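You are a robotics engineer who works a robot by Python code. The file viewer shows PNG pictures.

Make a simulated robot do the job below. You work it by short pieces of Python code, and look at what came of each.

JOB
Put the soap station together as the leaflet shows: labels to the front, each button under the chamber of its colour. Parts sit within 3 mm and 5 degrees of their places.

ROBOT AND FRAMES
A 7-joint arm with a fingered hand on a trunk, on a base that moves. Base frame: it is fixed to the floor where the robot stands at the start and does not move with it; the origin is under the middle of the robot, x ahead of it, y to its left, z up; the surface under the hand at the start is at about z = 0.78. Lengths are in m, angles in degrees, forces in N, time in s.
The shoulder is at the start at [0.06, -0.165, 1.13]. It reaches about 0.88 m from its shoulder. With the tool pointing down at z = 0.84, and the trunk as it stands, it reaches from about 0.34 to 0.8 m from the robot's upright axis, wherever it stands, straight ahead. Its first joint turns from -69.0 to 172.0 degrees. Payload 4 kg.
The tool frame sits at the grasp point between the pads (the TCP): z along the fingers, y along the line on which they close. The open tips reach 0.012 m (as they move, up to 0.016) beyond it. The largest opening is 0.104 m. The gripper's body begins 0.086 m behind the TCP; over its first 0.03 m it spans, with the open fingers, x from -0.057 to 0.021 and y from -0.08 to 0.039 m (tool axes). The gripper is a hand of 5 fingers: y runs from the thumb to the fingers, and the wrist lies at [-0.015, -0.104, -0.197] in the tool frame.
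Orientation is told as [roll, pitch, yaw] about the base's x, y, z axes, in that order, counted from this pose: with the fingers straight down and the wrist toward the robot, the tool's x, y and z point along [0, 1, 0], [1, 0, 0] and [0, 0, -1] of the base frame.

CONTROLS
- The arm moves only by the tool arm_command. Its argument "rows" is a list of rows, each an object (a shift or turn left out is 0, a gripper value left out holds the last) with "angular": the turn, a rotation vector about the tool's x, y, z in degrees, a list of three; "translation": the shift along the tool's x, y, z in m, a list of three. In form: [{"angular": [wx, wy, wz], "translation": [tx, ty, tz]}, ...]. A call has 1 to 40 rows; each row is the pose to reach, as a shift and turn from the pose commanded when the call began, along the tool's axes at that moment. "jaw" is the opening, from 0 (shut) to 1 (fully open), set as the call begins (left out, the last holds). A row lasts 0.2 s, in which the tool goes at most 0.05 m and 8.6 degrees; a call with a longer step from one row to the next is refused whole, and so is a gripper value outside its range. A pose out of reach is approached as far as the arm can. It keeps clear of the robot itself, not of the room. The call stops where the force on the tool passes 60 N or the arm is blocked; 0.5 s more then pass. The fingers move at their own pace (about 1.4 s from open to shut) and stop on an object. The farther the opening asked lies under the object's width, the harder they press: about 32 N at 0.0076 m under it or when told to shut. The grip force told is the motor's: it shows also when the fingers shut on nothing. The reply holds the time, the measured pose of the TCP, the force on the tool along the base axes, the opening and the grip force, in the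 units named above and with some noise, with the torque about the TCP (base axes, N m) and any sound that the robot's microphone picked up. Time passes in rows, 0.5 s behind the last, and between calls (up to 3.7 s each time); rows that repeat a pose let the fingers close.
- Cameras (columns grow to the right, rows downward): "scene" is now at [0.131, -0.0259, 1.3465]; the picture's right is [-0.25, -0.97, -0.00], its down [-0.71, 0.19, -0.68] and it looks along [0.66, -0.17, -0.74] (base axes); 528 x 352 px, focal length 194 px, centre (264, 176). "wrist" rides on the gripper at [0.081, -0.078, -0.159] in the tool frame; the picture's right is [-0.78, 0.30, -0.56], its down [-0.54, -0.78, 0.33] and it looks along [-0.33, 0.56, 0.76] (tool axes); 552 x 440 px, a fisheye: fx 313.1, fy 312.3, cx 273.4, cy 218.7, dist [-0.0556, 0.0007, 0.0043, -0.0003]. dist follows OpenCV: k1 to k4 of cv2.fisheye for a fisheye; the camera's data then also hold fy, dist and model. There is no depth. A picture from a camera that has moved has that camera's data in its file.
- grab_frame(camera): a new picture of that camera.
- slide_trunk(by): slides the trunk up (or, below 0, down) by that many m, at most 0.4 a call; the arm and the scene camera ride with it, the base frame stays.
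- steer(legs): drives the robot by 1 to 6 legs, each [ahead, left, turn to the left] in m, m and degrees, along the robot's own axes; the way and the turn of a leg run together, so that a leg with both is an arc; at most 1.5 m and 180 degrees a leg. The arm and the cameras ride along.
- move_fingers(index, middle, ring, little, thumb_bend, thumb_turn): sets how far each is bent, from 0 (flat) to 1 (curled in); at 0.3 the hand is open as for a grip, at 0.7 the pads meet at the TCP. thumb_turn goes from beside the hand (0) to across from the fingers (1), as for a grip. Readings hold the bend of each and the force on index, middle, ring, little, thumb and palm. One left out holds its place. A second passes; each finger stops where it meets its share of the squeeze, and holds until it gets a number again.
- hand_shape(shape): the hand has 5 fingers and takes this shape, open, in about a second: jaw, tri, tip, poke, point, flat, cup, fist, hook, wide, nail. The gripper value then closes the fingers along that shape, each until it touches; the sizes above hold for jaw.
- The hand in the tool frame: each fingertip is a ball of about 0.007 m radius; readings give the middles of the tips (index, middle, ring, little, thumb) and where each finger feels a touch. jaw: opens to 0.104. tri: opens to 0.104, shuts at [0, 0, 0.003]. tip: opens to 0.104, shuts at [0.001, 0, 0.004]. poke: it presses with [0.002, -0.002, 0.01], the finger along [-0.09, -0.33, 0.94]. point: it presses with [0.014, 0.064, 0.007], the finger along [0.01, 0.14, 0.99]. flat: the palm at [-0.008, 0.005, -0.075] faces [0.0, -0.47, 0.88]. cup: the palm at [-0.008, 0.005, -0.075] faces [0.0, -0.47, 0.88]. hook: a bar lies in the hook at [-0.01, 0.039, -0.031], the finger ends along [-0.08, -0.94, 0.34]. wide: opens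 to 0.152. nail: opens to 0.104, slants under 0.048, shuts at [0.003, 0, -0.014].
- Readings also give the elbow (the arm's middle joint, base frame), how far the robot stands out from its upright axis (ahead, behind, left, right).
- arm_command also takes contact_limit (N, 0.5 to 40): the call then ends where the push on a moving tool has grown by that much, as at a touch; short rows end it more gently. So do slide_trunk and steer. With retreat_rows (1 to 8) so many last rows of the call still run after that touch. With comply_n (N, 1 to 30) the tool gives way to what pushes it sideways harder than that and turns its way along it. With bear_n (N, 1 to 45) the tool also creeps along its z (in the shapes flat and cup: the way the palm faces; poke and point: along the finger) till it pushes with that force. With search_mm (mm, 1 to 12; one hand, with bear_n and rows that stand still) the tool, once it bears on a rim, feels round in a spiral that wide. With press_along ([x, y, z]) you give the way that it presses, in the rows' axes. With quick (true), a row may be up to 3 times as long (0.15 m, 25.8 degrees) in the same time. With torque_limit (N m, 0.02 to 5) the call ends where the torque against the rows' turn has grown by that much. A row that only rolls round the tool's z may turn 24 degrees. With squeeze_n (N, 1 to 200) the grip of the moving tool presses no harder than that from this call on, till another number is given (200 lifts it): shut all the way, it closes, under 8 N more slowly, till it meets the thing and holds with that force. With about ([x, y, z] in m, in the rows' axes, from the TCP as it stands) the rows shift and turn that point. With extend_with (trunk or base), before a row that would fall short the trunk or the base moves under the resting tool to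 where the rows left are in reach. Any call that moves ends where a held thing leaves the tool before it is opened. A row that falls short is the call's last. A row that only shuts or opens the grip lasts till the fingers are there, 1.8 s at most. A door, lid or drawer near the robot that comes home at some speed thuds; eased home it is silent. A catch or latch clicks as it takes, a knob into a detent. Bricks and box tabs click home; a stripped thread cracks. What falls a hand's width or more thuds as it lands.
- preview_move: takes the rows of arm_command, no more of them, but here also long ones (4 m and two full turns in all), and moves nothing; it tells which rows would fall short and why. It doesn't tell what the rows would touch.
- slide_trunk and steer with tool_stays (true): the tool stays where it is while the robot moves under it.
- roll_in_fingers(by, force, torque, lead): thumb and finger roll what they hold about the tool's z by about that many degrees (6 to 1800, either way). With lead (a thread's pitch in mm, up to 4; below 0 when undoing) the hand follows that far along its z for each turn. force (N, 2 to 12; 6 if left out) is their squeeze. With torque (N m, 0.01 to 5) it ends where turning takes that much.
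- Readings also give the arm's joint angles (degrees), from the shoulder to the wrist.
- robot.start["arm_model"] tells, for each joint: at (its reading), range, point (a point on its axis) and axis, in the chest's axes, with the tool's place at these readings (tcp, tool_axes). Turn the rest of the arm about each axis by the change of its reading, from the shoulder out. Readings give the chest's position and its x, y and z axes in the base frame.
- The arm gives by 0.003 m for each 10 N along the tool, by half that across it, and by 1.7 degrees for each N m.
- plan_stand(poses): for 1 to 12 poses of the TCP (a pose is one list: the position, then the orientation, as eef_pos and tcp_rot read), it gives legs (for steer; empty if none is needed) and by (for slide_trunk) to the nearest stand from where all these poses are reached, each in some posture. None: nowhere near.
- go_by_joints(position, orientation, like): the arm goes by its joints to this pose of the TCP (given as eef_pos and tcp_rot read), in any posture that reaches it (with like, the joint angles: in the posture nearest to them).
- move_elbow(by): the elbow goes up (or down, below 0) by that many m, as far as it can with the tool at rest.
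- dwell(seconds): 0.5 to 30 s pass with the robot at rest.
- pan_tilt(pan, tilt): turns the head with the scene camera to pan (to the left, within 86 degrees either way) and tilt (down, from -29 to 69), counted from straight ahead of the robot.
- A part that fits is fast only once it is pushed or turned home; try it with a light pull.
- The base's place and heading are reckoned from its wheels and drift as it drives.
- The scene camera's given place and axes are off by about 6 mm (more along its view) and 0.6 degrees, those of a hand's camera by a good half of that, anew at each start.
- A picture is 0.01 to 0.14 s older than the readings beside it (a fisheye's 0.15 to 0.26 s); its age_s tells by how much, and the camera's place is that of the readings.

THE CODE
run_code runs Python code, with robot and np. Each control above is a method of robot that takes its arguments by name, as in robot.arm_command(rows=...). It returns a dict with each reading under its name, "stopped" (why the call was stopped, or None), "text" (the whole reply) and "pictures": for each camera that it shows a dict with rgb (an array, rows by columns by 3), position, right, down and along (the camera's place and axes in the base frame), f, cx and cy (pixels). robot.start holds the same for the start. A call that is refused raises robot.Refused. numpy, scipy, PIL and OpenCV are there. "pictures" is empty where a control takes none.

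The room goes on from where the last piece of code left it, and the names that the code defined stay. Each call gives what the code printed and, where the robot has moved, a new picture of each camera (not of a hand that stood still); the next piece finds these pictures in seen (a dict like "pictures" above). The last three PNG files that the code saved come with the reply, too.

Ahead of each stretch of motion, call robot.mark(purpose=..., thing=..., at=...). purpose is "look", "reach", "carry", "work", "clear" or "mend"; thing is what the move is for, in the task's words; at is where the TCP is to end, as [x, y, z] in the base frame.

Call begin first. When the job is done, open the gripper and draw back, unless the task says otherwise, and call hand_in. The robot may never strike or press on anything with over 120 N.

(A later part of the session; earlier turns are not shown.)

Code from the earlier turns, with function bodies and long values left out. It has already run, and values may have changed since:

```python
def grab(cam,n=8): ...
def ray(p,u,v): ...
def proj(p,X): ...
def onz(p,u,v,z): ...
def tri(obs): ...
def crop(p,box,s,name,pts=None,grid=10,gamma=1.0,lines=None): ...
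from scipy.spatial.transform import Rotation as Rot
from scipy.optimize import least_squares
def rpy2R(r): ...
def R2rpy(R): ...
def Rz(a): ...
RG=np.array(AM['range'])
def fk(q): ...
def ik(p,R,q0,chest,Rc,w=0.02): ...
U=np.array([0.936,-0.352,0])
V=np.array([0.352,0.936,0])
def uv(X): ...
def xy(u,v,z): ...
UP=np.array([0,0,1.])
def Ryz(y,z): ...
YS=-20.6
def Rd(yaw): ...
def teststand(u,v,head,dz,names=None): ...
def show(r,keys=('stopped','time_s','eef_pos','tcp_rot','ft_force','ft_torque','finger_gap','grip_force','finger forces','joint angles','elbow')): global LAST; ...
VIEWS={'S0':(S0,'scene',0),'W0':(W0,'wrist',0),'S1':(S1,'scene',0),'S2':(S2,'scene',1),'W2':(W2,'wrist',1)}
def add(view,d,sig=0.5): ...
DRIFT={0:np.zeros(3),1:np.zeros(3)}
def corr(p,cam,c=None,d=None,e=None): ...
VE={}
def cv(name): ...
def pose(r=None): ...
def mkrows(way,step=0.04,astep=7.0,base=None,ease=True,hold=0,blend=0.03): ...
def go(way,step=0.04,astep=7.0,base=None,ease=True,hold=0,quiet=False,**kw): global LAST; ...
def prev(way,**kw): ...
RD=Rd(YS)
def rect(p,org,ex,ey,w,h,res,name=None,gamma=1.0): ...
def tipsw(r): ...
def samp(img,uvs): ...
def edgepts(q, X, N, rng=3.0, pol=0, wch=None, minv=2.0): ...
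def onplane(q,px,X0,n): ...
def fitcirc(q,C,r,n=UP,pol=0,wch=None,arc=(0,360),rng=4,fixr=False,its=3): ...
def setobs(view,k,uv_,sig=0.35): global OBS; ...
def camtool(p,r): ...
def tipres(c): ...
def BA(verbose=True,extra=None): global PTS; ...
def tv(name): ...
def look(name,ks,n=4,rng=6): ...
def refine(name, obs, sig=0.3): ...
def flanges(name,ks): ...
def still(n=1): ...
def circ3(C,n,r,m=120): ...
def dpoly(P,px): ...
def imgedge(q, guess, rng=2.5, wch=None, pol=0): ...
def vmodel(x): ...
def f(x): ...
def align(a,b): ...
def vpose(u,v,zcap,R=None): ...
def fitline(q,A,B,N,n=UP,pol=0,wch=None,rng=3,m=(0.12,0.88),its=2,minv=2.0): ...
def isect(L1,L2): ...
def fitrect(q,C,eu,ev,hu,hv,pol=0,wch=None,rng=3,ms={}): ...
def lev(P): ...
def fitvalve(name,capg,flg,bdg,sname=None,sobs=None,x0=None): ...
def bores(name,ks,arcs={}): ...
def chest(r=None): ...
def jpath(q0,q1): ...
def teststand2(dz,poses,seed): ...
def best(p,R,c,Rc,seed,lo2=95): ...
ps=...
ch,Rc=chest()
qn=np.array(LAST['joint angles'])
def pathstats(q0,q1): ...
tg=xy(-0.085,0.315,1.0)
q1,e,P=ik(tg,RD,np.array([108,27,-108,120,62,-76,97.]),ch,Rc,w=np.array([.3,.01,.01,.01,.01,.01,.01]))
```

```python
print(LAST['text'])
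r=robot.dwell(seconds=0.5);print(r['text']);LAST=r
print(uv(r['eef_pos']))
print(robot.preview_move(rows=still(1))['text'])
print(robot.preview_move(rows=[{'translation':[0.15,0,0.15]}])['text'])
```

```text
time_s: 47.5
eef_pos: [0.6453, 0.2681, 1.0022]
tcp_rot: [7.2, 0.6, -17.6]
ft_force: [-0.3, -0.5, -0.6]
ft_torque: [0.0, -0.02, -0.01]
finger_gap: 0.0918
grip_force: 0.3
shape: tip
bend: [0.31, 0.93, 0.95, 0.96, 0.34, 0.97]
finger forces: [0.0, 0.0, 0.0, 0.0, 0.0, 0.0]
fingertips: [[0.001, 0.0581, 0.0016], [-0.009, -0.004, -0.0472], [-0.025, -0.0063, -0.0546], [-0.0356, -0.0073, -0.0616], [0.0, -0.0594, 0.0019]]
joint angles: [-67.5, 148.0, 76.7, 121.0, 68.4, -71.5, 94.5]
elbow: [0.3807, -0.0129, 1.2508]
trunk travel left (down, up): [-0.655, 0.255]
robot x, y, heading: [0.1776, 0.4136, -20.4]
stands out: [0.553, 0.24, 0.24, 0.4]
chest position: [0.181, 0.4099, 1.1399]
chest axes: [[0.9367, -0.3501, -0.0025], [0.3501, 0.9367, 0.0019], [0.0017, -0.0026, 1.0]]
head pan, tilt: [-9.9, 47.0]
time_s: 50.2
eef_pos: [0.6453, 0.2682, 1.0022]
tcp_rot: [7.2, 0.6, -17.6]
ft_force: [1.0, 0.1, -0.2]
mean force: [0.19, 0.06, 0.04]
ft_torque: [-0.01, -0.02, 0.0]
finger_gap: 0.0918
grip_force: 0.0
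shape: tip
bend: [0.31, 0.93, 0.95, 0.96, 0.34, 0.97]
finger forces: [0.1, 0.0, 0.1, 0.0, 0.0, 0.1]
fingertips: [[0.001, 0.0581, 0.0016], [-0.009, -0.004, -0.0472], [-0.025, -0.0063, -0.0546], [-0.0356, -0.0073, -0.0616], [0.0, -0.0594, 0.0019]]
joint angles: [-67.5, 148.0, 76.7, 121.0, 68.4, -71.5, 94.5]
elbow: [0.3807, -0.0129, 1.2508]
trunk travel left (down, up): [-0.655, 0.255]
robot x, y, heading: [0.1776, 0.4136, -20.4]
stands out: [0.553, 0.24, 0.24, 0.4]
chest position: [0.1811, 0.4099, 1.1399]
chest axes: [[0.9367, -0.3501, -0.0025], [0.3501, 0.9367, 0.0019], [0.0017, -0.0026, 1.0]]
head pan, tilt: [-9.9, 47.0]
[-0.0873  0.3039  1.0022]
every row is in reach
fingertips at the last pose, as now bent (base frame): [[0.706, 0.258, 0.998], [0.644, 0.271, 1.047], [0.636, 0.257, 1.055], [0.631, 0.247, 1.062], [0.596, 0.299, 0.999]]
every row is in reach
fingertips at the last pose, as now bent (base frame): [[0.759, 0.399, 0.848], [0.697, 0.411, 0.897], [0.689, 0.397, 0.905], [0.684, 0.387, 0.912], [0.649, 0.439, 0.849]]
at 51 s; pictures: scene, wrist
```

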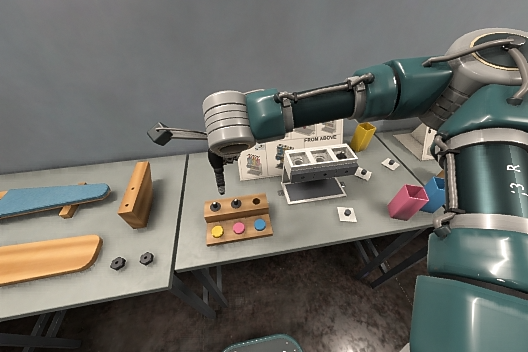

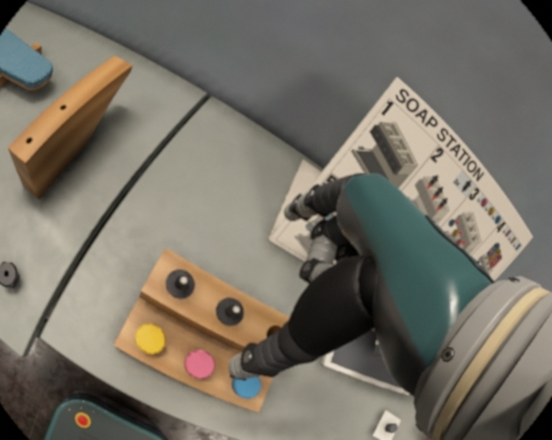

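```python
robot.mark(purpose='mend',thing='arm posture, over the second valve',at=xy(-0.075,0.265,1.0).tolist())
CMD=(tg,RD)
go([(xy(-0.075,0.265,1.0),RD)],base=CMD,step=0.02);CMD=(xy(-0.075,0.265,1.0),RD)
print(uv(LAST['eef_pos']),LAST['trunk travel left (down, up)'],LAST['chest position'])
print(robot.preview_move(rows=[{'translation':[0.15,0,0.15]}])['text'])
```

```text
stopped : None
time_s : 52.0
eef_pos : [0.6428, 0.2268, 1.0007]
tcp_rot : [0.0, 0.1, -20.6]
ft_force : [-0.5, 0.0, 0.8]
ft_torque : [-0.02, 0.02, -0.03]
finger_gap : 0.0918
grip_force : 0.0
finger forces : [0.1, 0.1, 0.0, 0.0, 0.0, 0.0]
joint angles : [-67.5, 146.3, 78.2, 119.5, 69.2, -79.3, 89.1]
elbow : [0.3742, -0.0203, 1.2388]
  + joints allow a turn about the tool's z of : [130.0, -230.0]
[-0.075   0.2643  1.0007] [-0.655, 0.255] [0.1813, 0.4113, 1.1275]
would fall short: row 1 (row 1: joint 1, 2 at its end (1 is at the shoulder); short by 0.209 m and 0.0 degrees; another posture of the arm reaches the last pose; with extend_with the robot looks for a place from which the rows are in reach)
fingertips at the last pose, as now bent (base frame): [[0.751, 0.348, 0.848], [0.689, 0.361, 0.897], [0.681, 0.347, 0.905], [0.676, 0.337, 0.912], [0.641, 0.389, 0.849]]
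at 52 s; pictures: scene, wrist
```

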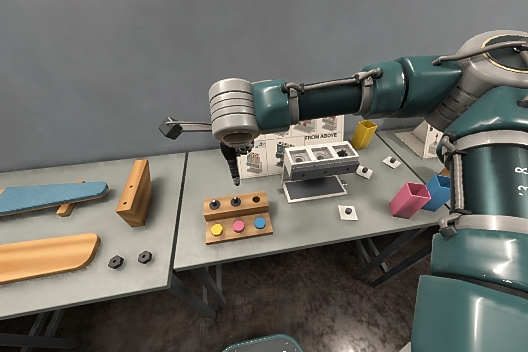

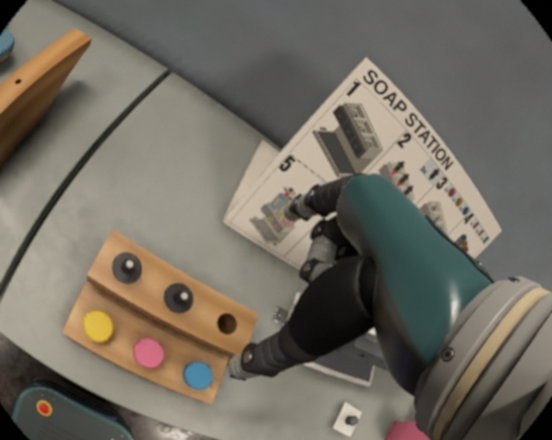

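```python
def RI(a): return Ryz(V*np.cos(np.radians(a))-UP*np.sin(np.radians(a)),U)
ps={'v1':(xy(-.072,.342,.851),Rd(YS+15)),'v1u':(xy(-.072,.342,.93),Rd(YS+15)),'p2u':(xy(-.011,-.008,1.03),Rd(YS)),'p1':(xy(-.011,.064,.94),Rd(YS)),'b1y45':(xy(-.143,.34,.81),Rd(YS+45)),'b3y45':(xy(-.143,.213,.81),Rd(YS+45)),
'i1':(xy(-.12,.064,.909),RI(55)),'i3':(xy(-.06,-.08,.909),RI(55))}
seeds={k:np.array([-30,125,20,120,60,-50,50.]) if k[0]!='i' else np.array([-15,121,-44,100,-110,-45,70.]) for k in ps}
for (u,v,h,dz) in [(-0.60,0.45,0,-0.06),(-0.60,0.50,0,-0.06),(-0.63,0.47,0,-0.08),(-0.60,0.48,0,-0.10),(-0.62,0.44,10,-0.06)]:
    c=xy(u,v,1.13+dz);out=[]
    for k,(p,R) in ps.items():
        q,e,m,P=best(p,R,c,Rz(YS+h),seeds[k]);out.append(f'{k}:{m:.0f}(j4 {q[3]:.0f},j6 {q[5]:.0f})'+(f'!{e:.0f}' if e>1 else ''))
    print((u,v,h,dz),' '.join(out))
print(uv(np.r_[LAST['robot x, y, heading'][:2],0]))
```

```text
(-0.6, 0.45, 0, -0.06) v1:9(j4 119,j6 -39) v1u:13(j4 118,j6 -46) p2u:26(j4 74,j6 -52) p1:26(j4 91,j6 -39) b1y45:14(j4 125,j6 -19) b3y45:26(j4 118,j6 -16) i1:23(j4 121,j6 -20) i3:26(j4 87,j6 -42)
(-0.6, 0.5, 0, -0.06) v1:16(j4 118,j6 -35) v1u:19(j4 117,j6 -44) p2u:26(j4 64,j6 -54) p1:26(j4 84,j6 -38) b1y45:19(j4 123,j6 -17) b3y45:22(j4 113,j6 -21) i1:26(j4 113,j6 -26) i3:26(j4 74,j6 -52)
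(-0.63, 0.47, 0, -0.08) v1:10(j4 112,j6 -37) v1u:13(j4 111,j6 -45) p2u:24(j4 61,j6 -58) p1:25(j4 80,j6 -43) b1y45:16(j4 119,j6 -20) b3y45:26(j4 111,j6 -22) i1:26(j4 115,j6 -20) i3:26(j4 78,j6 -45)
(-0.6, 0.48, 0, -0.1) v1:15(j4 119,j6 -40) v1u:18(j4 116,j6 -50) p2u:26(j4 64,j6 -61) p1:26(j4 85,j6 -44) b1y45:19(j4 125,j6 -24) b3y45:25(j4 116,j6 -23) i1:24(j4 118,j6 -20) i3:25(j4 81,j6 -47)
(-0.62, 0.44, 10, -0.06) v1:19(j4 120,j6 -40) v1u:23(j4 119,j6 -50) p2u:26(j4 76,j6 -49) p1:26(j4 92,j6 -34) b1y45:18(j4 126,j6 -21) b3y45:25(j4 119,j6 -12) i1:22(j4 122,j6 -14) i3:26(j4 87,j6 -46)
[-0.5762  0.2754  0.    ]
at 52 s; pictures: none, as the robot has not moved
```

```python
robot.mark(purpose='reach',thing='second valve',at=xy(-0.0723,0.2771,0.851).tolist())
r=robot.steer(legs=[[-0.012,0.222,0]],tool_stays=True);show(r);print(r['robot x, y, heading'],r['chest position'],r['trunk travel left (down, up)'])
r=robot.slide_trunk(by=-0.075);show(r);print(r['chest position'],r['trunk travel left (down, up)'])
STAND=2;DRIFT[2]=np.zeros(3)
def look(name,n=4,scene=False):
    p=grab('wrist',n);VIEWS[name]=(p,'wrist',STAND);VE.pop(name,None)
    if scene: VIEWS['S'+name[1:]]=(grab('scene',8),'scene',STAND)
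    return p
W16=look('W16',scene=True);q=cv('W16')
crop(W16,(40,170,330,420),4,'a.png',pts=proj(q,np.array([PTS[k] for k in ['t1','t2','f1','f2','f3','by','bp','bb']])))
```

```text
stopped : None
time_s : 57.4
eef_pos : [0.645, 0.2255, 1.0008]
tcp_rot : [0.1, 0.1, -20.4]
ft_force : [-1.0, 1.0, -0.2]
ft_torque : [0.0, 0.0, 0.03]
finger_gap : 0.0918
grip_force : 0.0
finger forces : [0.1, 0.0, 0.0, 0.1, 0.0, 0.1]
joint angles : [-62.2, 110.4, 71.2, 120.7, 72.1, -68.5, 55.2]
elbow : [0.2516, 0.1137, 1.1877]
[0.2458, 0.6214, -20.2] [0.2449, 0.6196, 1.1288] [-0.623, 0.287]
stopped : None
time_s : 58.9
eef_pos : [0.6446, 0.2255, 0.9257]
tcp_rot : [0.0, 0.0, -20.4]
ft_force : [-0.4, -0.5, 0.2]
ft_torque : [-0.01, -0.03, -0.01]
finger_gap : 0.0918
grip_force : 0.1
finger forces : [0.0, 0.1, 0.1, 0.0, 0.0, 0.1]
joint angles : [-61.6, 110.5, 70.5, 120.8, 72.1, -68.3, 55.3]
elbow : [0.2538, 0.1108, 1.1125]
[0.2454, 0.6196, 1.0527] [-0.548, 0.362]
at 61 s; pictures: scene, wrist, a.png
```

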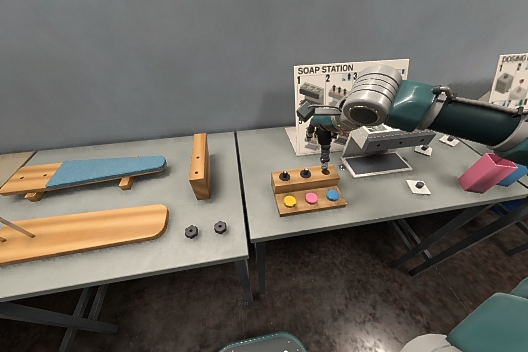

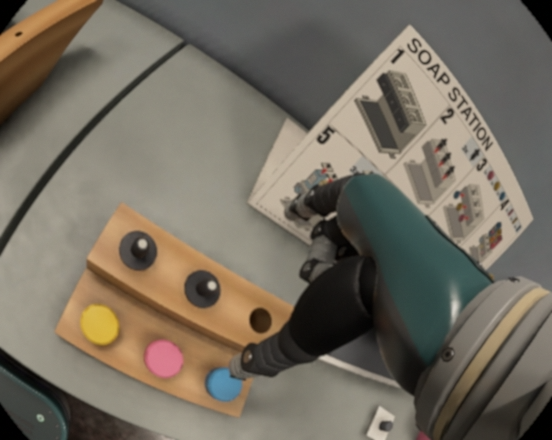

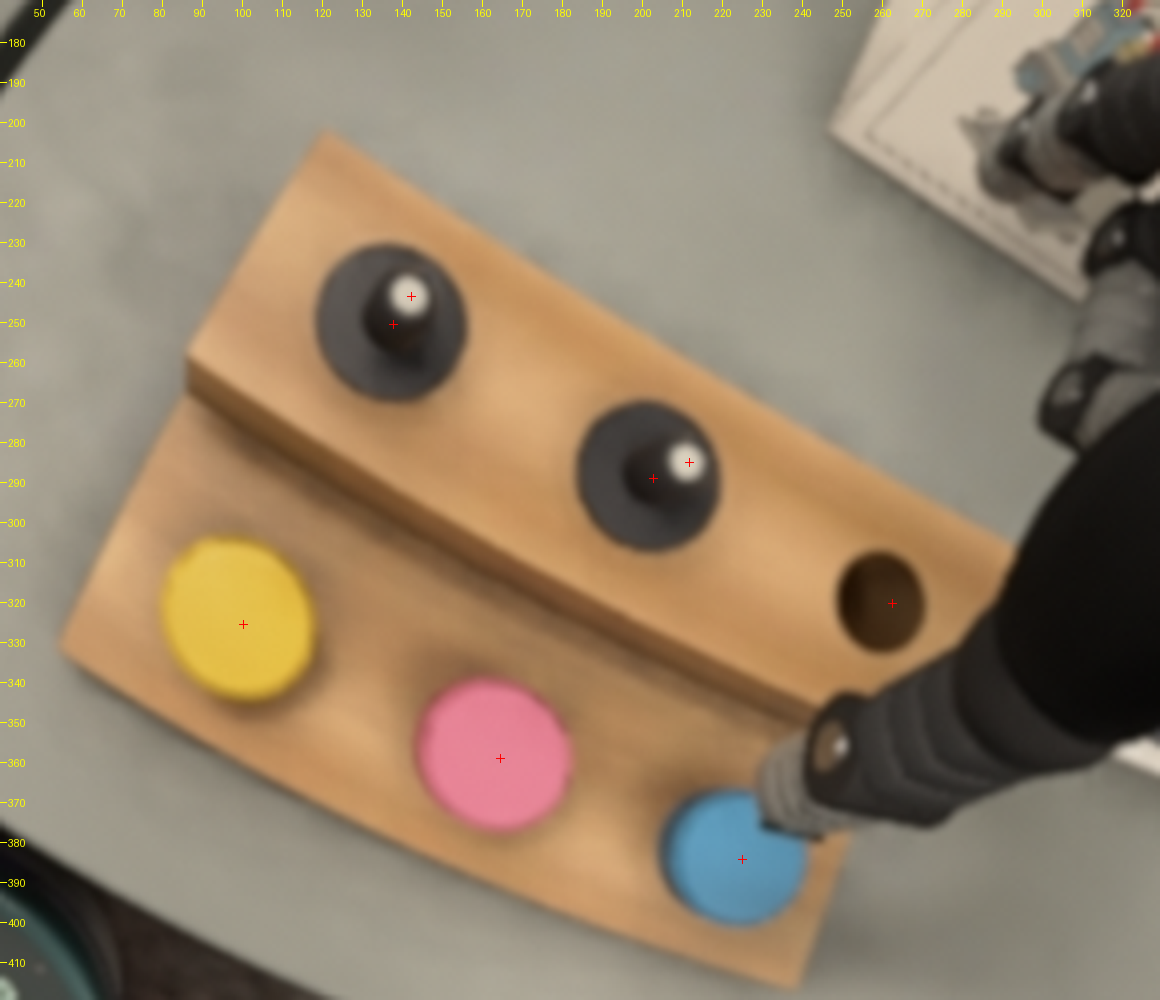

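```python
flanges('W16',['f1','f2']);b=tv('W16')
g=np.r_[PTS['f2'][:2],0.851]-RD@np.array([0.0008,0.0,0])
go([(g+[0,0,0.035],RD),(g,RD)],step=0.015,base=b,jaw=0.3);print(LAST['fingertips'])
W17=look('W17');flanges('W17',['f1','f2']);b=tv('W17');print(R2rpy(b[1]),'valve in tool',b[1].T@(PTS['f2']-b[0]),b[1].T@(PTS['t2']-b[0]))
q=cv('W17');tp=b[0]+np.array(LAST['fingertips'])@b[1].T
crop(W17,(210,215,330,340),7,'a.png',gamma=0.7,grid=5,pts=proj(q,np.r_[[PTS['f2'],PTS['t2']],tp[[0,4]]]))
```

```text
f1 [0.3 0.6 0. ] 33.8 0.1
f2 [0.4 1.  0. ] 33.8 0.17
W16 ve [-0.36 -0.44  0.39 -0.04  0.02 -0.01] res px [-0.1 -0.   0.2  0.1]
stopped : None
time_s : 64.5
eef_pos : [0.6499, 0.2377, 0.8509]
tcp_rot : [0.1, 0.0, -20.4]
ft_force : [-0.4, 0.4, 0.2]
ft_torque : [0.01, -0.04, -0.01]
finger_gap : 0.0321
grip_force : 0.0
finger forces : [0.0, 0.0, 0.0, 0.0, 0.1, 0.0]
joint angles : [-52.2, 117.3, 44.6, 122.4, 62.1, -53.3, 69.0]
elbow : [0.2764, 0.1265, 1.1436]
  + joints allow a turn about the tool's z of : [110.0, -160.0]
[[0.0, 0.0228, 0.0038], [-0.009, -0.004, -0.0472], [-0.025, -0.0063, -0.0546], [-0.0374, -0.008, -0.0613], [-0.0008, -0.0234, 0.0021]]
f1 [ 0.9 -0.4  0. ] 34.2 0.14
f2 [ 0.5 -0.   0. ] 34.4 0.14
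W17 ve [-0.64  0.28  0.09 -0.01  0.04  0.04] res px [-0.3  0.2  0.2 -0.2]
[  0.0821  -0.063  -20.4628] valve in tool [0.0005 0.0004 0.0158] [ 0.0007  0.0008 -0.0044]
at 64 s; pictures: scene, wrist, a.png
```

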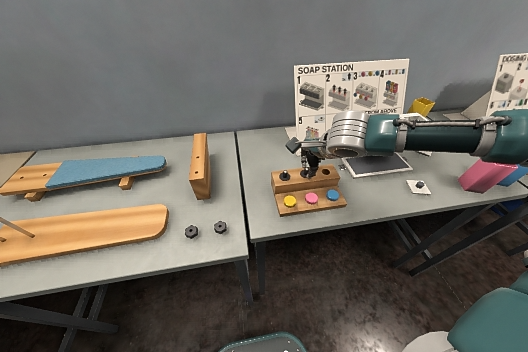

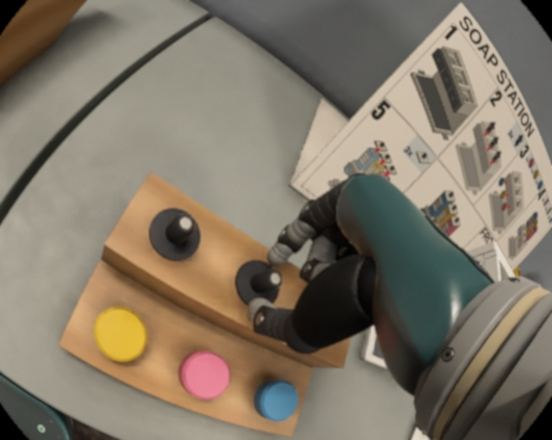

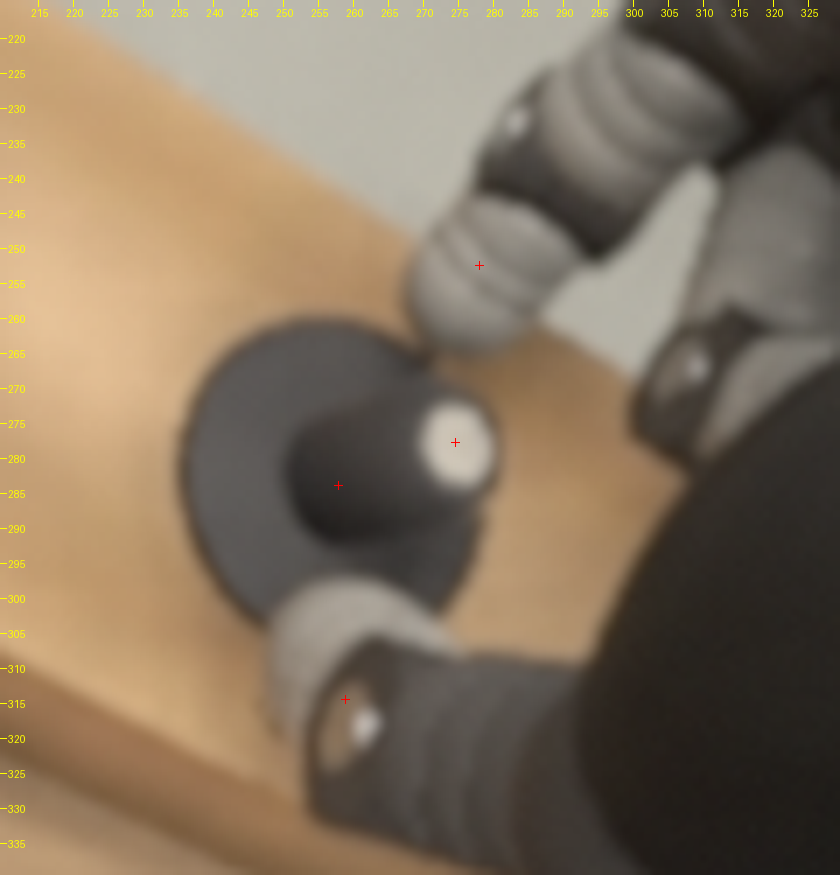

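```python
r=robot.arm_command(rows=still(2),jaw=0.0,squeeze_n=10);show(r,('stopped','ft_force','finger_gap','grip_force','finger forces','fingertips'))
def lift_then(b,h,way,step=0.04,lstep=0.015,astep=7.0):
    p,R=b;n=int(np.ceil(h/lstep));rows=[{'translation':(R.T@np.array([0,0,h*f])).tolist()} for f in np.r_[0.4/n,np.arange(1,n+1)/n]]
    for x in mkrows(way,step,astep,base=(p+[0,0,h],R)):
        x['translation']=(np.array(x['translation'])+R.T@np.array([0,0,h])).tolist();rows.append(x)
    return rows
if r['finger forces'][0]>3 and r['finger forces'][4]>3:
    robot.mark(purpose='carry',thing='second valve',at=xy(-0.0113,-0.0076,0.942).tolist())
    rows=lift_then(b,0.06,[(xy(-0.06,0.23,0.995),RD),(xy(-0.04,0.16,1.032),RD),(xy(-0.012,0.03,1.034),RD),(xy(-0.0118,-0.008,1.026),RD)])
    print(len(rows),robot.preview_move(rows=rows)['text'])
    r=robot.arm_command(rows=rows);show(r);print(r['fingertips'])
    W18=look('W18',scene=True);bores('W18',['bore1']);q=cv('W18')
    crop(W18,(130,215,330,350),5,'a.png',gamma=0.8,grid=5,lines=[proj(q,circ3(PTS[k],UP,.0122)) for k in('bore1','bore2')])
    crop(VIEWS['S18'][0],(350,80,440,160),12,'b.png',gamma=0.8,grid=5)
```

```text
stopped : None
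ft_force : [0.0, -1.1, -0.3]
finger_gap : 0.0107
grip_force : 9.6
finger forces : [8.7, 0.0, 0.0, 0.0, 8.9, 0.1]
fingertips : [[0.0009, 0.01, 0.0046], [-0.0093, -0.0039, -0.0514], [-0.0253, -0.0065, -0.0587], [-0.036, -0.0086, -0.0656], [0.0003, -0.0129, 0.0028]]
  + mean force : [0.07, -0.16, 0.14]
  + touch : [[0.0019, 0.0063, 0.0044], None, None, None, [0.0026, -0.0082, 0.0032]]
  + joints allow a turn about the tool's z of : [110.0, -160.0]
16 every row is in reach
fingertips at the last pose, as now bent (base frame): [[0.618, -0.052, 1.023], [0.601, -0.056, 1.078], [0.593, -0.07, 1.086], [0.588, -0.08, 1.092], [0.596, -0.044, 1.024]]
stopped : None
time_s : 70.4
eef_pos : [0.6086, -0.0496, 1.0281]
tcp_rot : [-0.2, 0.3, -20.7]
ft_force : [0.0, 1.0, -0.4]
ft_torque : [-0.01, 0.01, 0.02]
finger_gap : 0.0104
grip_force : 10.1
finger forces : [8.4, 0.0, 0.0, 0.0, 8.5, 0.1]
joint angles : [-38.2, 111.8, 47.6, 70.1, 105.4, -65.4, -3.2]
elbow : [0.228, 0.1206, 1.153]
  + touch : [[0.0016, 0.006, 0.0043], None, None, None, [0.0029, -0.008, 0.0025]]
  + joints allow a turn about the tool's z of : [130.0, -50.0]
[[0.0009, 0.01, 0.0046], [-0.0078, -0.0021, -0.059], [-0.0247, -0.0039, -0.065], [-0.0363, -0.0057, -0.07], [0.0003, -0.0129, 0.0028]]
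bore1 [2.  2.2 0. ] 24.9 0.08
W18 ve [-1.41 -1.61 -0.1  -0.09  0.09 -0.03] res px [0.1 0.2]
at 70 s; pictures: scene, wrist, a.png, b.png
```

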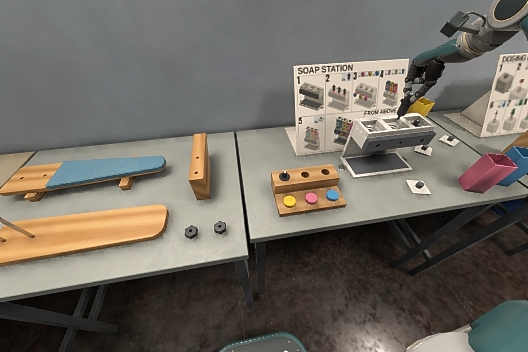

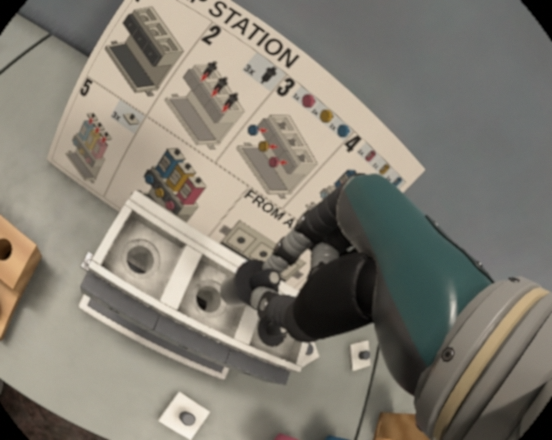

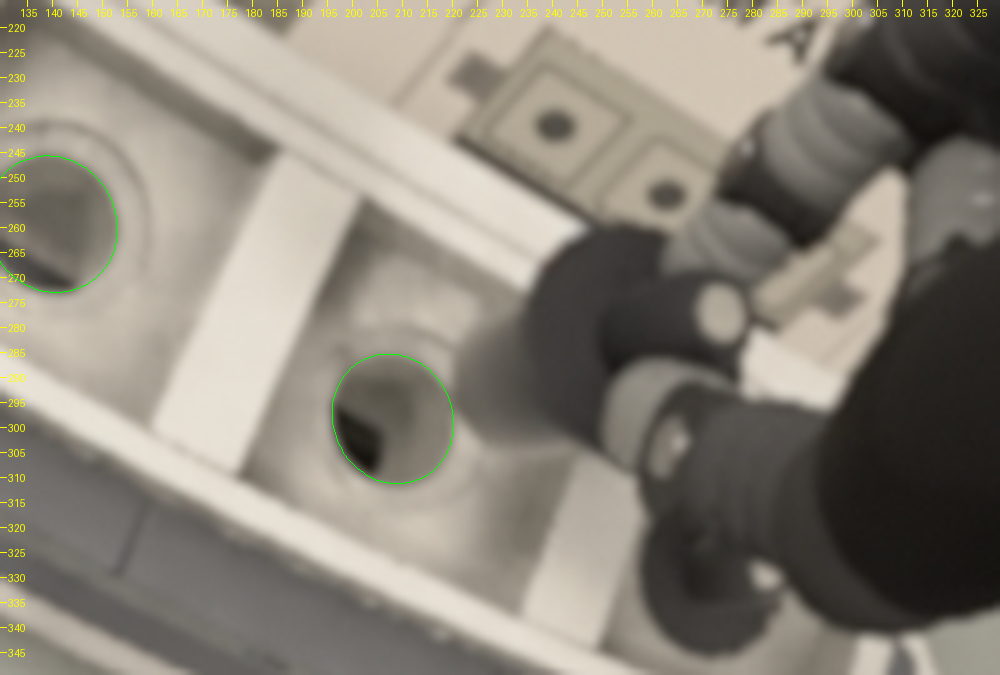

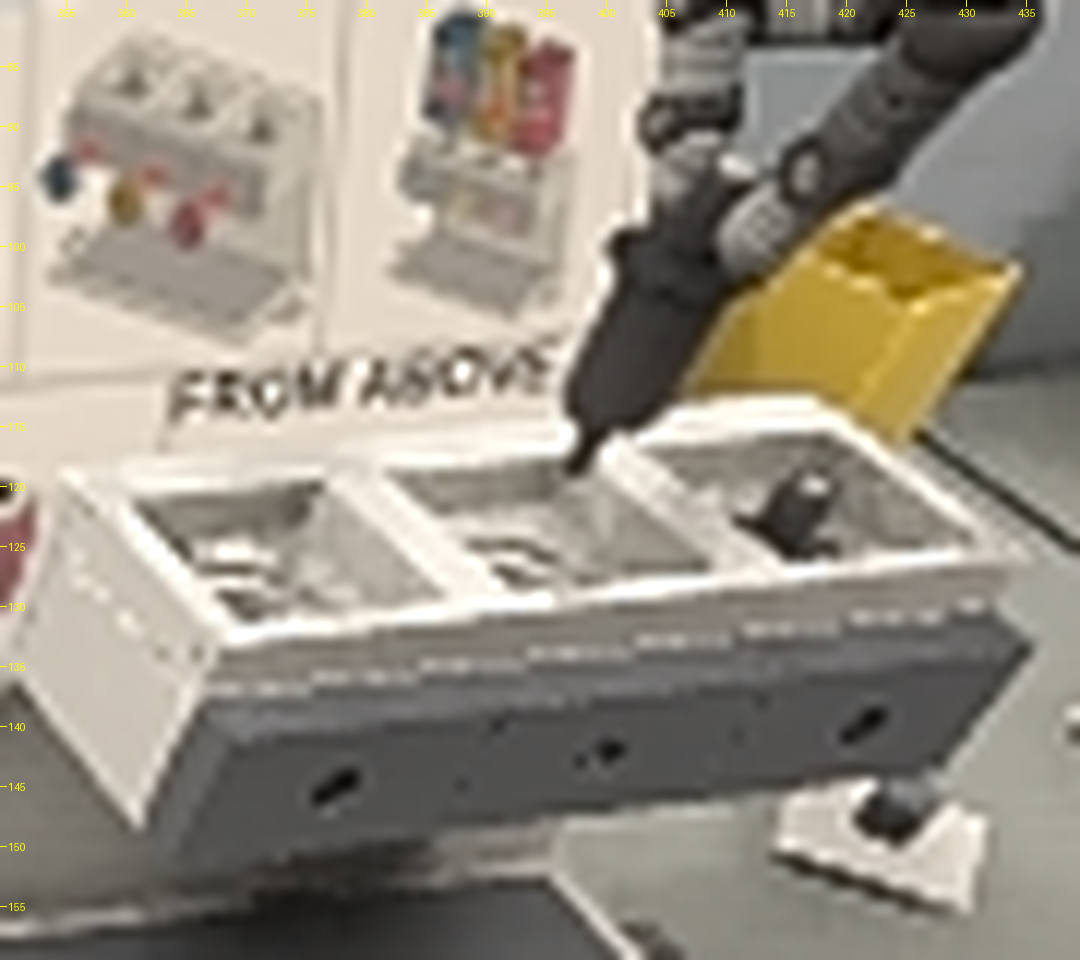

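```python
add('S18',{'hole1':(377.4,145),'hole2':(400,142),'hole3':(421.4,139.7),'topFL':(368.3,132.8)},0.45)
VE.pop('W18');bores('W18',['bore1','bore2'])
DRIFT[2]=np.array([-0.8,-0.8,0]);VE.pop('W18');bores('W18',['bore1','bore2'])
print([proj(cv('S18'),PTS[k]) for k in('hole1','hole2','hole3')])
VL=(60,73,3)
vx,T_,ax=fitvalve('W18',(273.8,277),[(250,259.7),(243,262.5),(237.5,268),(234.5,276),(234.7,284),(237.5,292)],[(229,279.5),(223,284),(220.3,290),(221.5,297),(226,302),(232,304)],'S18',[(406.3,101.5),(397.7,118)],x0=np.array([1,0,-4.5,0,0,60,11,73,0,0.]))
print(uv(PTS['bore2']))
```

```text
bore1 [2.  2.2 0. ] 24.9 0.08
bore2 [1.5 1.8 0. ] 24.7 0.1
W18 ve [-1.21 -1.62 -0.36 -0.08  0.08 -0.01] res px [ 0.2  0.4 -0.1 -0.2]
bore1 [1.2 1.4 0. ] 24.9 0.08
bore2 [0.7 1.  0. ] 24.7 0.1
W18 ve [-0.61 -0.97 -0.36 -0.06  0.05 -0.  ] res px [ 0.2  0.3 -0.1 -0.2]
[array([377.717 , 144.8128]), array([400.1221, 142.1828]), array([421.8772, 139.6549])]
cap px [273.6784 277.1523] fit [ 1.2  1.  -4.2 -1.9  0.6 61.2 10.8 72.7 -0.4  0. ] res [ 0.1  0.4  0.7 -0.1 -0.   0. ]
cap [-0.0109 -0.0066  1.031 ] bodyend [-0.0104 -0.0088  0.9698] tip [-0.0103 -0.0092  0.9584]
[-0.0113 -0.0076  0.923 ]
at 70 s; pictures: a.png
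```

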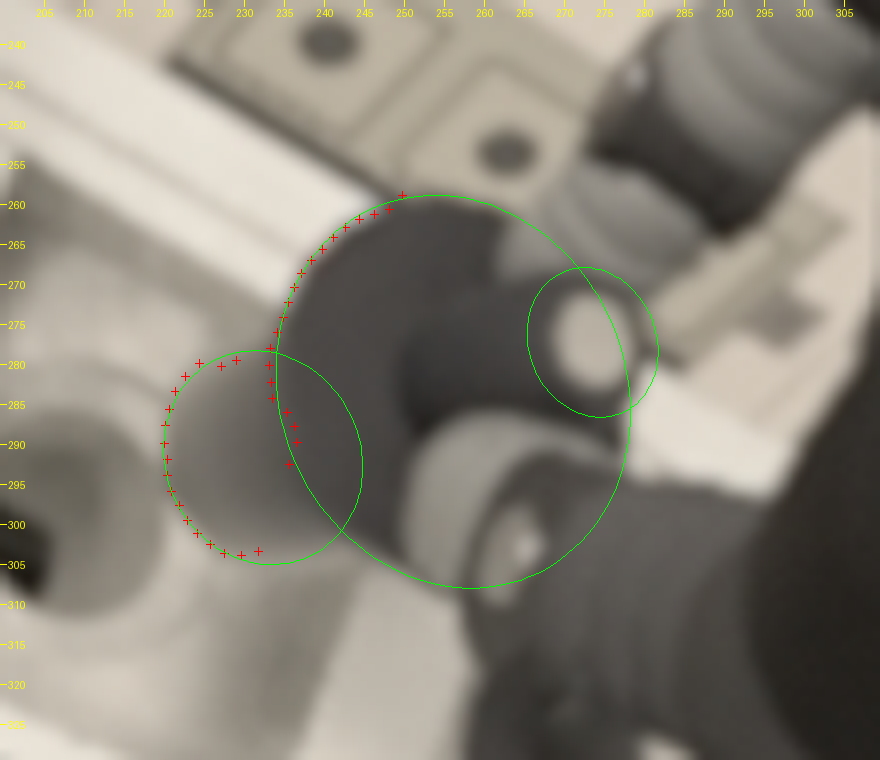

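```python
def valve_in(name,k,others,vx,T_,ax,nm2):
    b=tv(name);be=T_+ax*0.045;d=np.r_[PTS[k][:2]-be[:2],0];dz=0.992-T_[2]
    go([(b[0]+d+[0,0,dz],b[1])],step=0.015,base=b,quiet=True)
    look(nm2);bores(nm2,others);b=tv(nm2)
    T2=b[0]+b[1]@vx[:3]/1000;a2=b[1]@np.array([np.radians(vx[3]),np.radians(vx[4]),1]);be=T2+a2*0.045
    d=np.r_[PTS[k][:2]-be[:2],0];print('off',d*1000,'cap z',T2[2])
    go([(b[0]+d+[0,0,-0.003],b[1]),(b[0]+d+[0,0,0.9435-T2[2]],b[1])],step=0.005,base=b,contact_limit=3.5)
valve_in('W18','bore2',['bore1'],vx,T_,ax,'W19');print(LAST['fingertips'])
W20=look('W20');bores('W20',['bore1']);b=tv('W20');print(uv(b[0]))
q=cv('W20');crop(q,(200,235,310,330),8,'b.png',gamma=0.8,grid=5,lines=[proj(q,circ3(PTS['bore2']+[0,0,.003],UP,.017))],pts=[proj(q,PTS['bore2']+[0,0,.0235])])
```

```text
bore1 [0.6 0.5 0. ] 24.8 0.09
W19 ve [-0.45 -0.38 -0.06 -0.02  0.03 -0.01] res px [0.  0.1]
off [-0.2689 -0.229   0.    ] cap z 0.9911086052322374
stopped : stopped in row 11: the force on the tool changed by as much as was asked; the commanded pose now lies on the row's line, as far along as the tool got
time_s : 74.9
eef_pos : [0.607, -0.0502, 0.9416]
tcp_rot : [-0.2, 0.3, -20.7]
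ft_force : [-0.8, -2.3, 1.7]
ft_torque : [-0.03, -0.03, -0.03]
finger_gap : 0.0097
grip_force : 9.9
finger forces : [9.8, 0.1, 0.0, 0.0, 9.2, 0.1]
joint angles : [-43.0, 107.0, 43.6, 76.5, 102.5, -55.3, -1.3]
elbow : [0.2176, 0.1183, 1.1241]
  + touch : [[0.0019, 0.006, 0.0042], None, None, None, [0.0005, -0.0068, 0.003]]
  + joints allow a turn about the tool's z of : [140.0, -60.0]
  + stopped in row 11 : the force on the tool changed by as much as was asked; the commanded pose now lies on the row's line, as far along as the tool got
[[0.0009, 0.01, 0.0046], [-0.0078, -0.0021, -0.059], [-0.0247, -0.0039, -0.065], [-0.0363, -0.0057, -0.07], [0.0003, -0.0129, 0.0028]]
bore1 [ 0.6 -1.4  0. ] 24.8 0.07
W20 ve [-0.35  1.07 -0.33  0.05  0.02  0.01] res px [-0.1  0. ]
[-0.0121 -0.0082  0.9402]
at 75 s; pictures: scene, wrist, b.png
```

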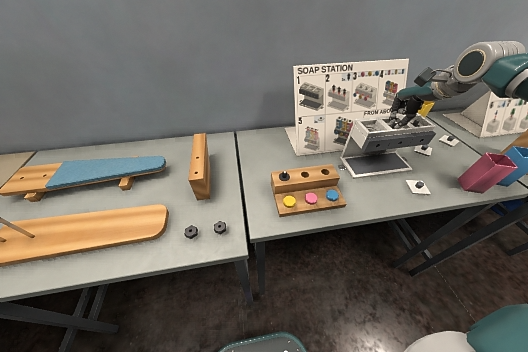

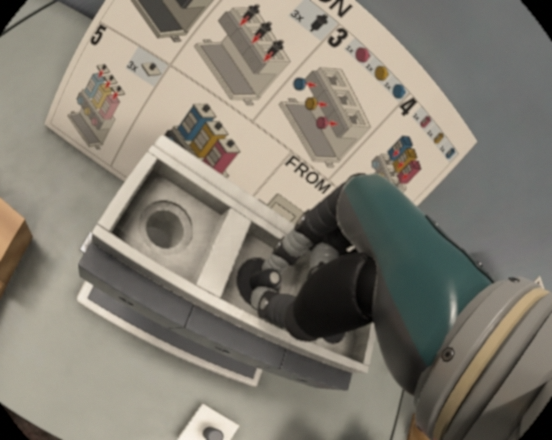

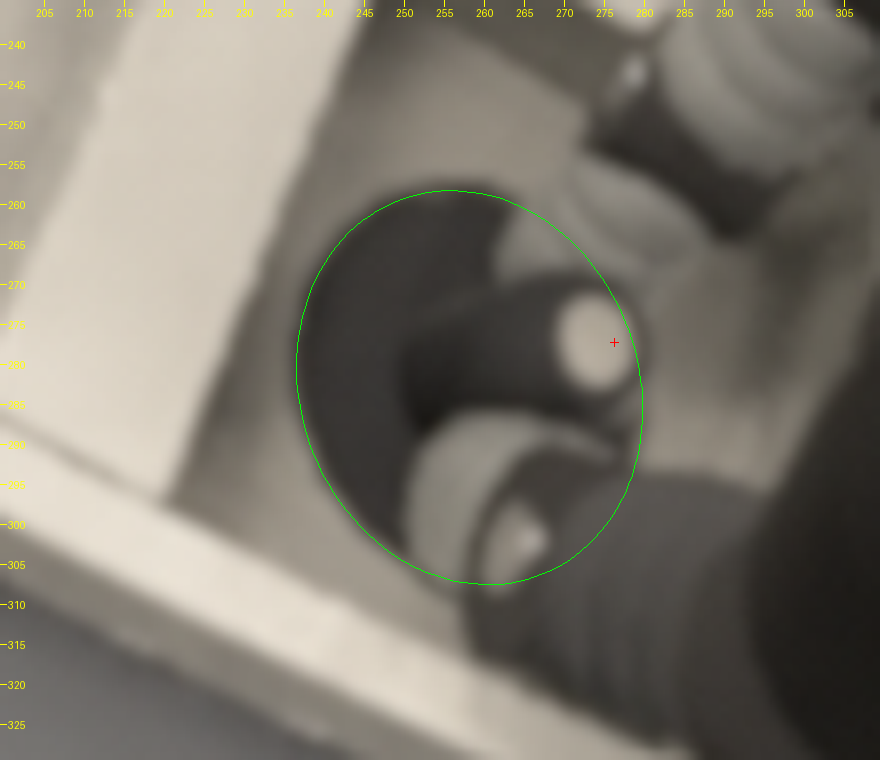

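```python
def release_then(b,jaw,h,way,hold=2,step=0.04,lstep=0.018,astep=7.0,dirn=UP):
    p,R=b;n=int(np.ceil(h/lstep));rows=[{'translation':(R.T@(dirn*0.0005)).tolist()}]*hold+[{'translation':(R.T@(dirn*h*f)).tolist()} for f in np.r_[0.4/n,np.arange(1,n+1)/n]]
    if way:
        for x in mkrows(way,step,astep,base=(p+dirn*h,R)):
            x['translation']=(np.array(x['translation'])+R.T@(dirn*h)).tolist();rows.append(x)
    return rows
robot.mark(purpose='clear',thing='second valve',at=(b[0]+[0,0,0.035]).tolist())
r=robot.arm_command(rows=release_then(b,0.2,0.035,None),jaw=0.2);show(r,('stopped','eef_pos','ft_force','finger_gap'))
look('W21');bores('W21',['bore1']);b=tv('W21');q=cv('W21')
crop(q,(190,235,300,330),8,'b.png',gamma=0.8,grid=5,lines=[proj(q,circ3(PTS['bore2']+[0,0,.003],UP,.017))],pts=[proj(q,PTS['bore2']+[0,0,.0235])])
RY=Rd(YS+12)
g=np.r_[PTS['f1'][:2],0.851]-RY@np.array([0.0008,0.0,0])
way=[(xy(-0.02,0.03,0.99),RD),(xy(-0.05,0.18,0.98),RD),(g+[0,0,0.07]-0.015*V,RY),(g+[0,0,0.035],RY)]
prev(way+[(g,RY)],base=b)
robot.mark(purpose='reach',thing='third valve',at=g.tolist())
go(way,base=b,jaw=0.3)
look('W22');flanges('W22',['f1']);b=tv('W22');print(R2rpy(b[1]),'valve in tool',b[1].T@(PTS['f1']-b[0]))
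```

```text
stopped : None
eef_pos : [0.6084, -0.0477, 0.9764]
ft_force : [-0.4, -0.6, -0.5]
finger_gap : 0.0197
  + joints allow a turn about the tool's z of : [140.0, -60.0]
bore1 [ 0.3 -0.4  0. ] 24.9 0.08
W21 ve [-0.2   0.31 -0.12  0.02  0.01  0.  ] res px [-0.  0.]
every row is in reach
fingertips at the last pose, as now bent (base frame): [[0.689, 0.296, 0.85], [0.667, 0.291, 0.907], [0.66, 0.275, 0.914], [0.658, 0.263, 0.92], [0.652, 0.301, 0.85]]
stopped : None
time_s : 80.7
eef_pos : [0.6707, 0.2986, 0.8904]
tcp_rot : [0.1, 0.0, -8.3]
ft_force : [0.2, -0.9, 0.4]
ft_torque : [-0.02, -0.01, -0.04]
finger_gap : 0.0286
grip_force : 0.1
finger forces : [0.1, 0.2, 0.1, 0.1, 0.0, 0.0]
joint angles : [-46.8, 126.1, 44.4, 122.4, 72.1, -47.6, 62.2]
elbow : [0.3064, 0.1397, 1.1889]
  + joints allow a turn about the tool's z of : [90.0, -140.0]
f1 [0.6 0.5 0. ] 34.0 0.23
W22 ve [-0.48 -0.38  0.02 -0.02  0.03 -0.02] res px [0.  0.1]
[ 0.1875 -0.0542 -8.4993] valve in tool [0.0002 0.0027 0.0531]
at 81 s; pictures: scene, wrist, b.png
```

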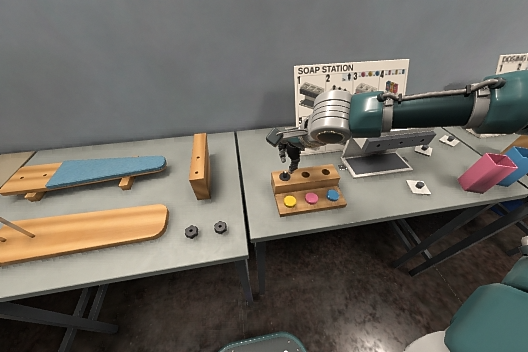

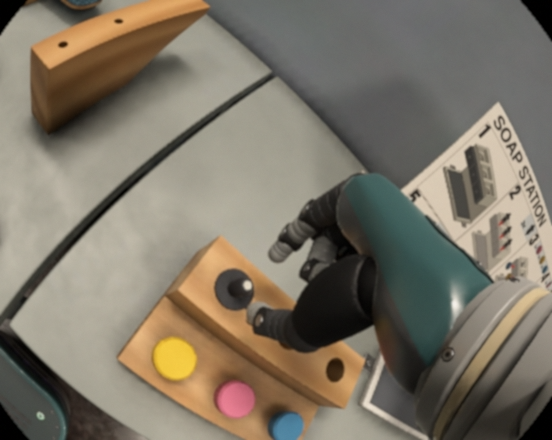

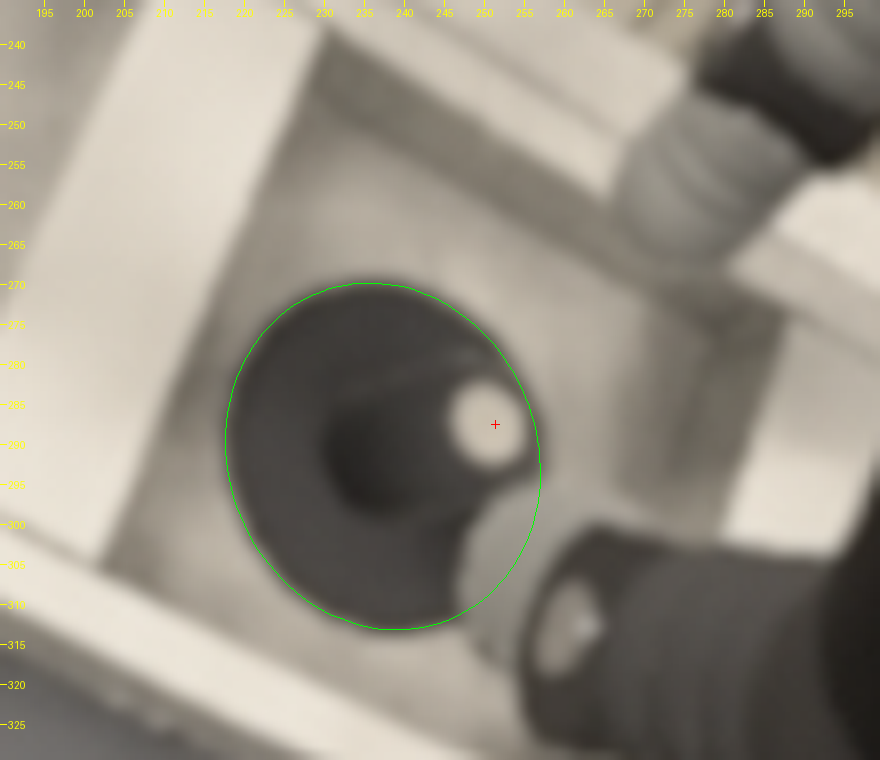

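```python
go([(g,RY)],step=0.012,base=b,quiet=True)
look('W23');flanges('W23',['f1']);b=tv('W23');vt=b[1].T@(PTS['f1']-b[0]);print('valve in tool',vt)
if abs(vt[0]-0.0008)<0.0015 and abs(vt[1])<0.003 and abs(vt[2]-0.0154)<0.003:
    r=robot.arm_command(rows=still(2),jaw=0.0,squeeze_n=10);show(r,('stopped','ft_force','finger_gap','grip_force','finger forces','fingertips'))
    if r['finger forces'][0]>3 and r['finger forces'][4]>3:
        robot.mark(purpose='carry',thing='third valve',at=xy(-0.0117,0.0644,0.942).tolist())
        rows=lift_then(b,0.06,[(xy(-0.06,0.29,0.985),RY),(xy(-0.03,0.17,1.03),RD),(xy(-0.0122,0.064,1.026),RD)])
        r=robot.arm_command(rows=rows);show(r);print(r['fingertips'])
        look('W24',scene=True);bores('W24',['bore1']);q=cv('W24')
        crop(q,(150,215,330,350),5,'a.png',gamma=0.8,grid=5,lines=[proj(q,circ3(PTS[k],UP,.0122)) for k in('bore1','bore2')])
        crop(VIEWS['S24'][0],(340,80,430,160),12,'b.png',gamma=0.8,grid=5)
```

```text
f1 [-0.5  0.2  0. ] 34.4 0.15
W23 ve [ 0.35 -0.1   0.17 -0.01 -0.02  0.01] res px [ 0. -0.]
valve in tool [ 0.0016 -0.0006  0.0152]
stopped : None
ft_force : [0.7, 0.4, 0.7]
finger_gap : 0.0076
grip_force : 9.8
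finger forces : [10.4, 0.1, 0.0, 0.1, 9.3, 0.0]
fingertips : [[0.0013, 0.0115, 0.0043], [-0.0077, -0.0047, -0.0537], [-0.0256, -0.007, -0.0612], [-0.0361, -0.0062, -0.0666], [0.0005, -0.0171, 0.0046]]
  + mean force : [0.33, -0.28, 0.52]
  + touch : [[0.0007, 0.0144, 0.0117], None, None, None, [0.0, -0.0186, 0.0126]]
  + joints allow a turn about the tool's z of : [80.0, -20.0]
stopped : None
time_s : 87.8
eef_pos : [0.6325, 0.0186, 1.0256]
tcp_rot : [-0.4, 0.0, -20.6]
ft_force : [-0.4, -0.6, -0.5]
ft_torque : [0.0, 0.01, 0.02]
finger_gap : 0.0078
grip_force : 9.8
finger forces : [9.2, 0.0, 0.0, 0.0, 8.8, 0.1]
joint angles : [-32.8, 113.1, 42.3, 83.3, 101.6, -62.6, 10.4]
elbow : [0.2261, 0.1288, 1.1691]
  + touch : [[-0.0008, 0.014, 0.0125], None, None, None, [0.0015, -0.0192, 0.0121]]
  + joints allow a turn about the tool's z of : [130.0, -80.0]
[[0.0013, 0.0115, 0.0043], [-0.0079, -0.0033, -0.059], [-0.0247, -0.0048, -0.0653], [-0.0377, -0.0061, -0.0706], [-0.0004, -0.0158, 0.0033]]
bore1 [-0.7  2.1  0. ] 24.5 0.11
W24 ve [ 0.37 -1.25  0.48 -0.09 -0.03 -0.  ] res px [ 0.1 -0. ]
at 88 s; pictures: scene, wrist, a.png, b.png
```

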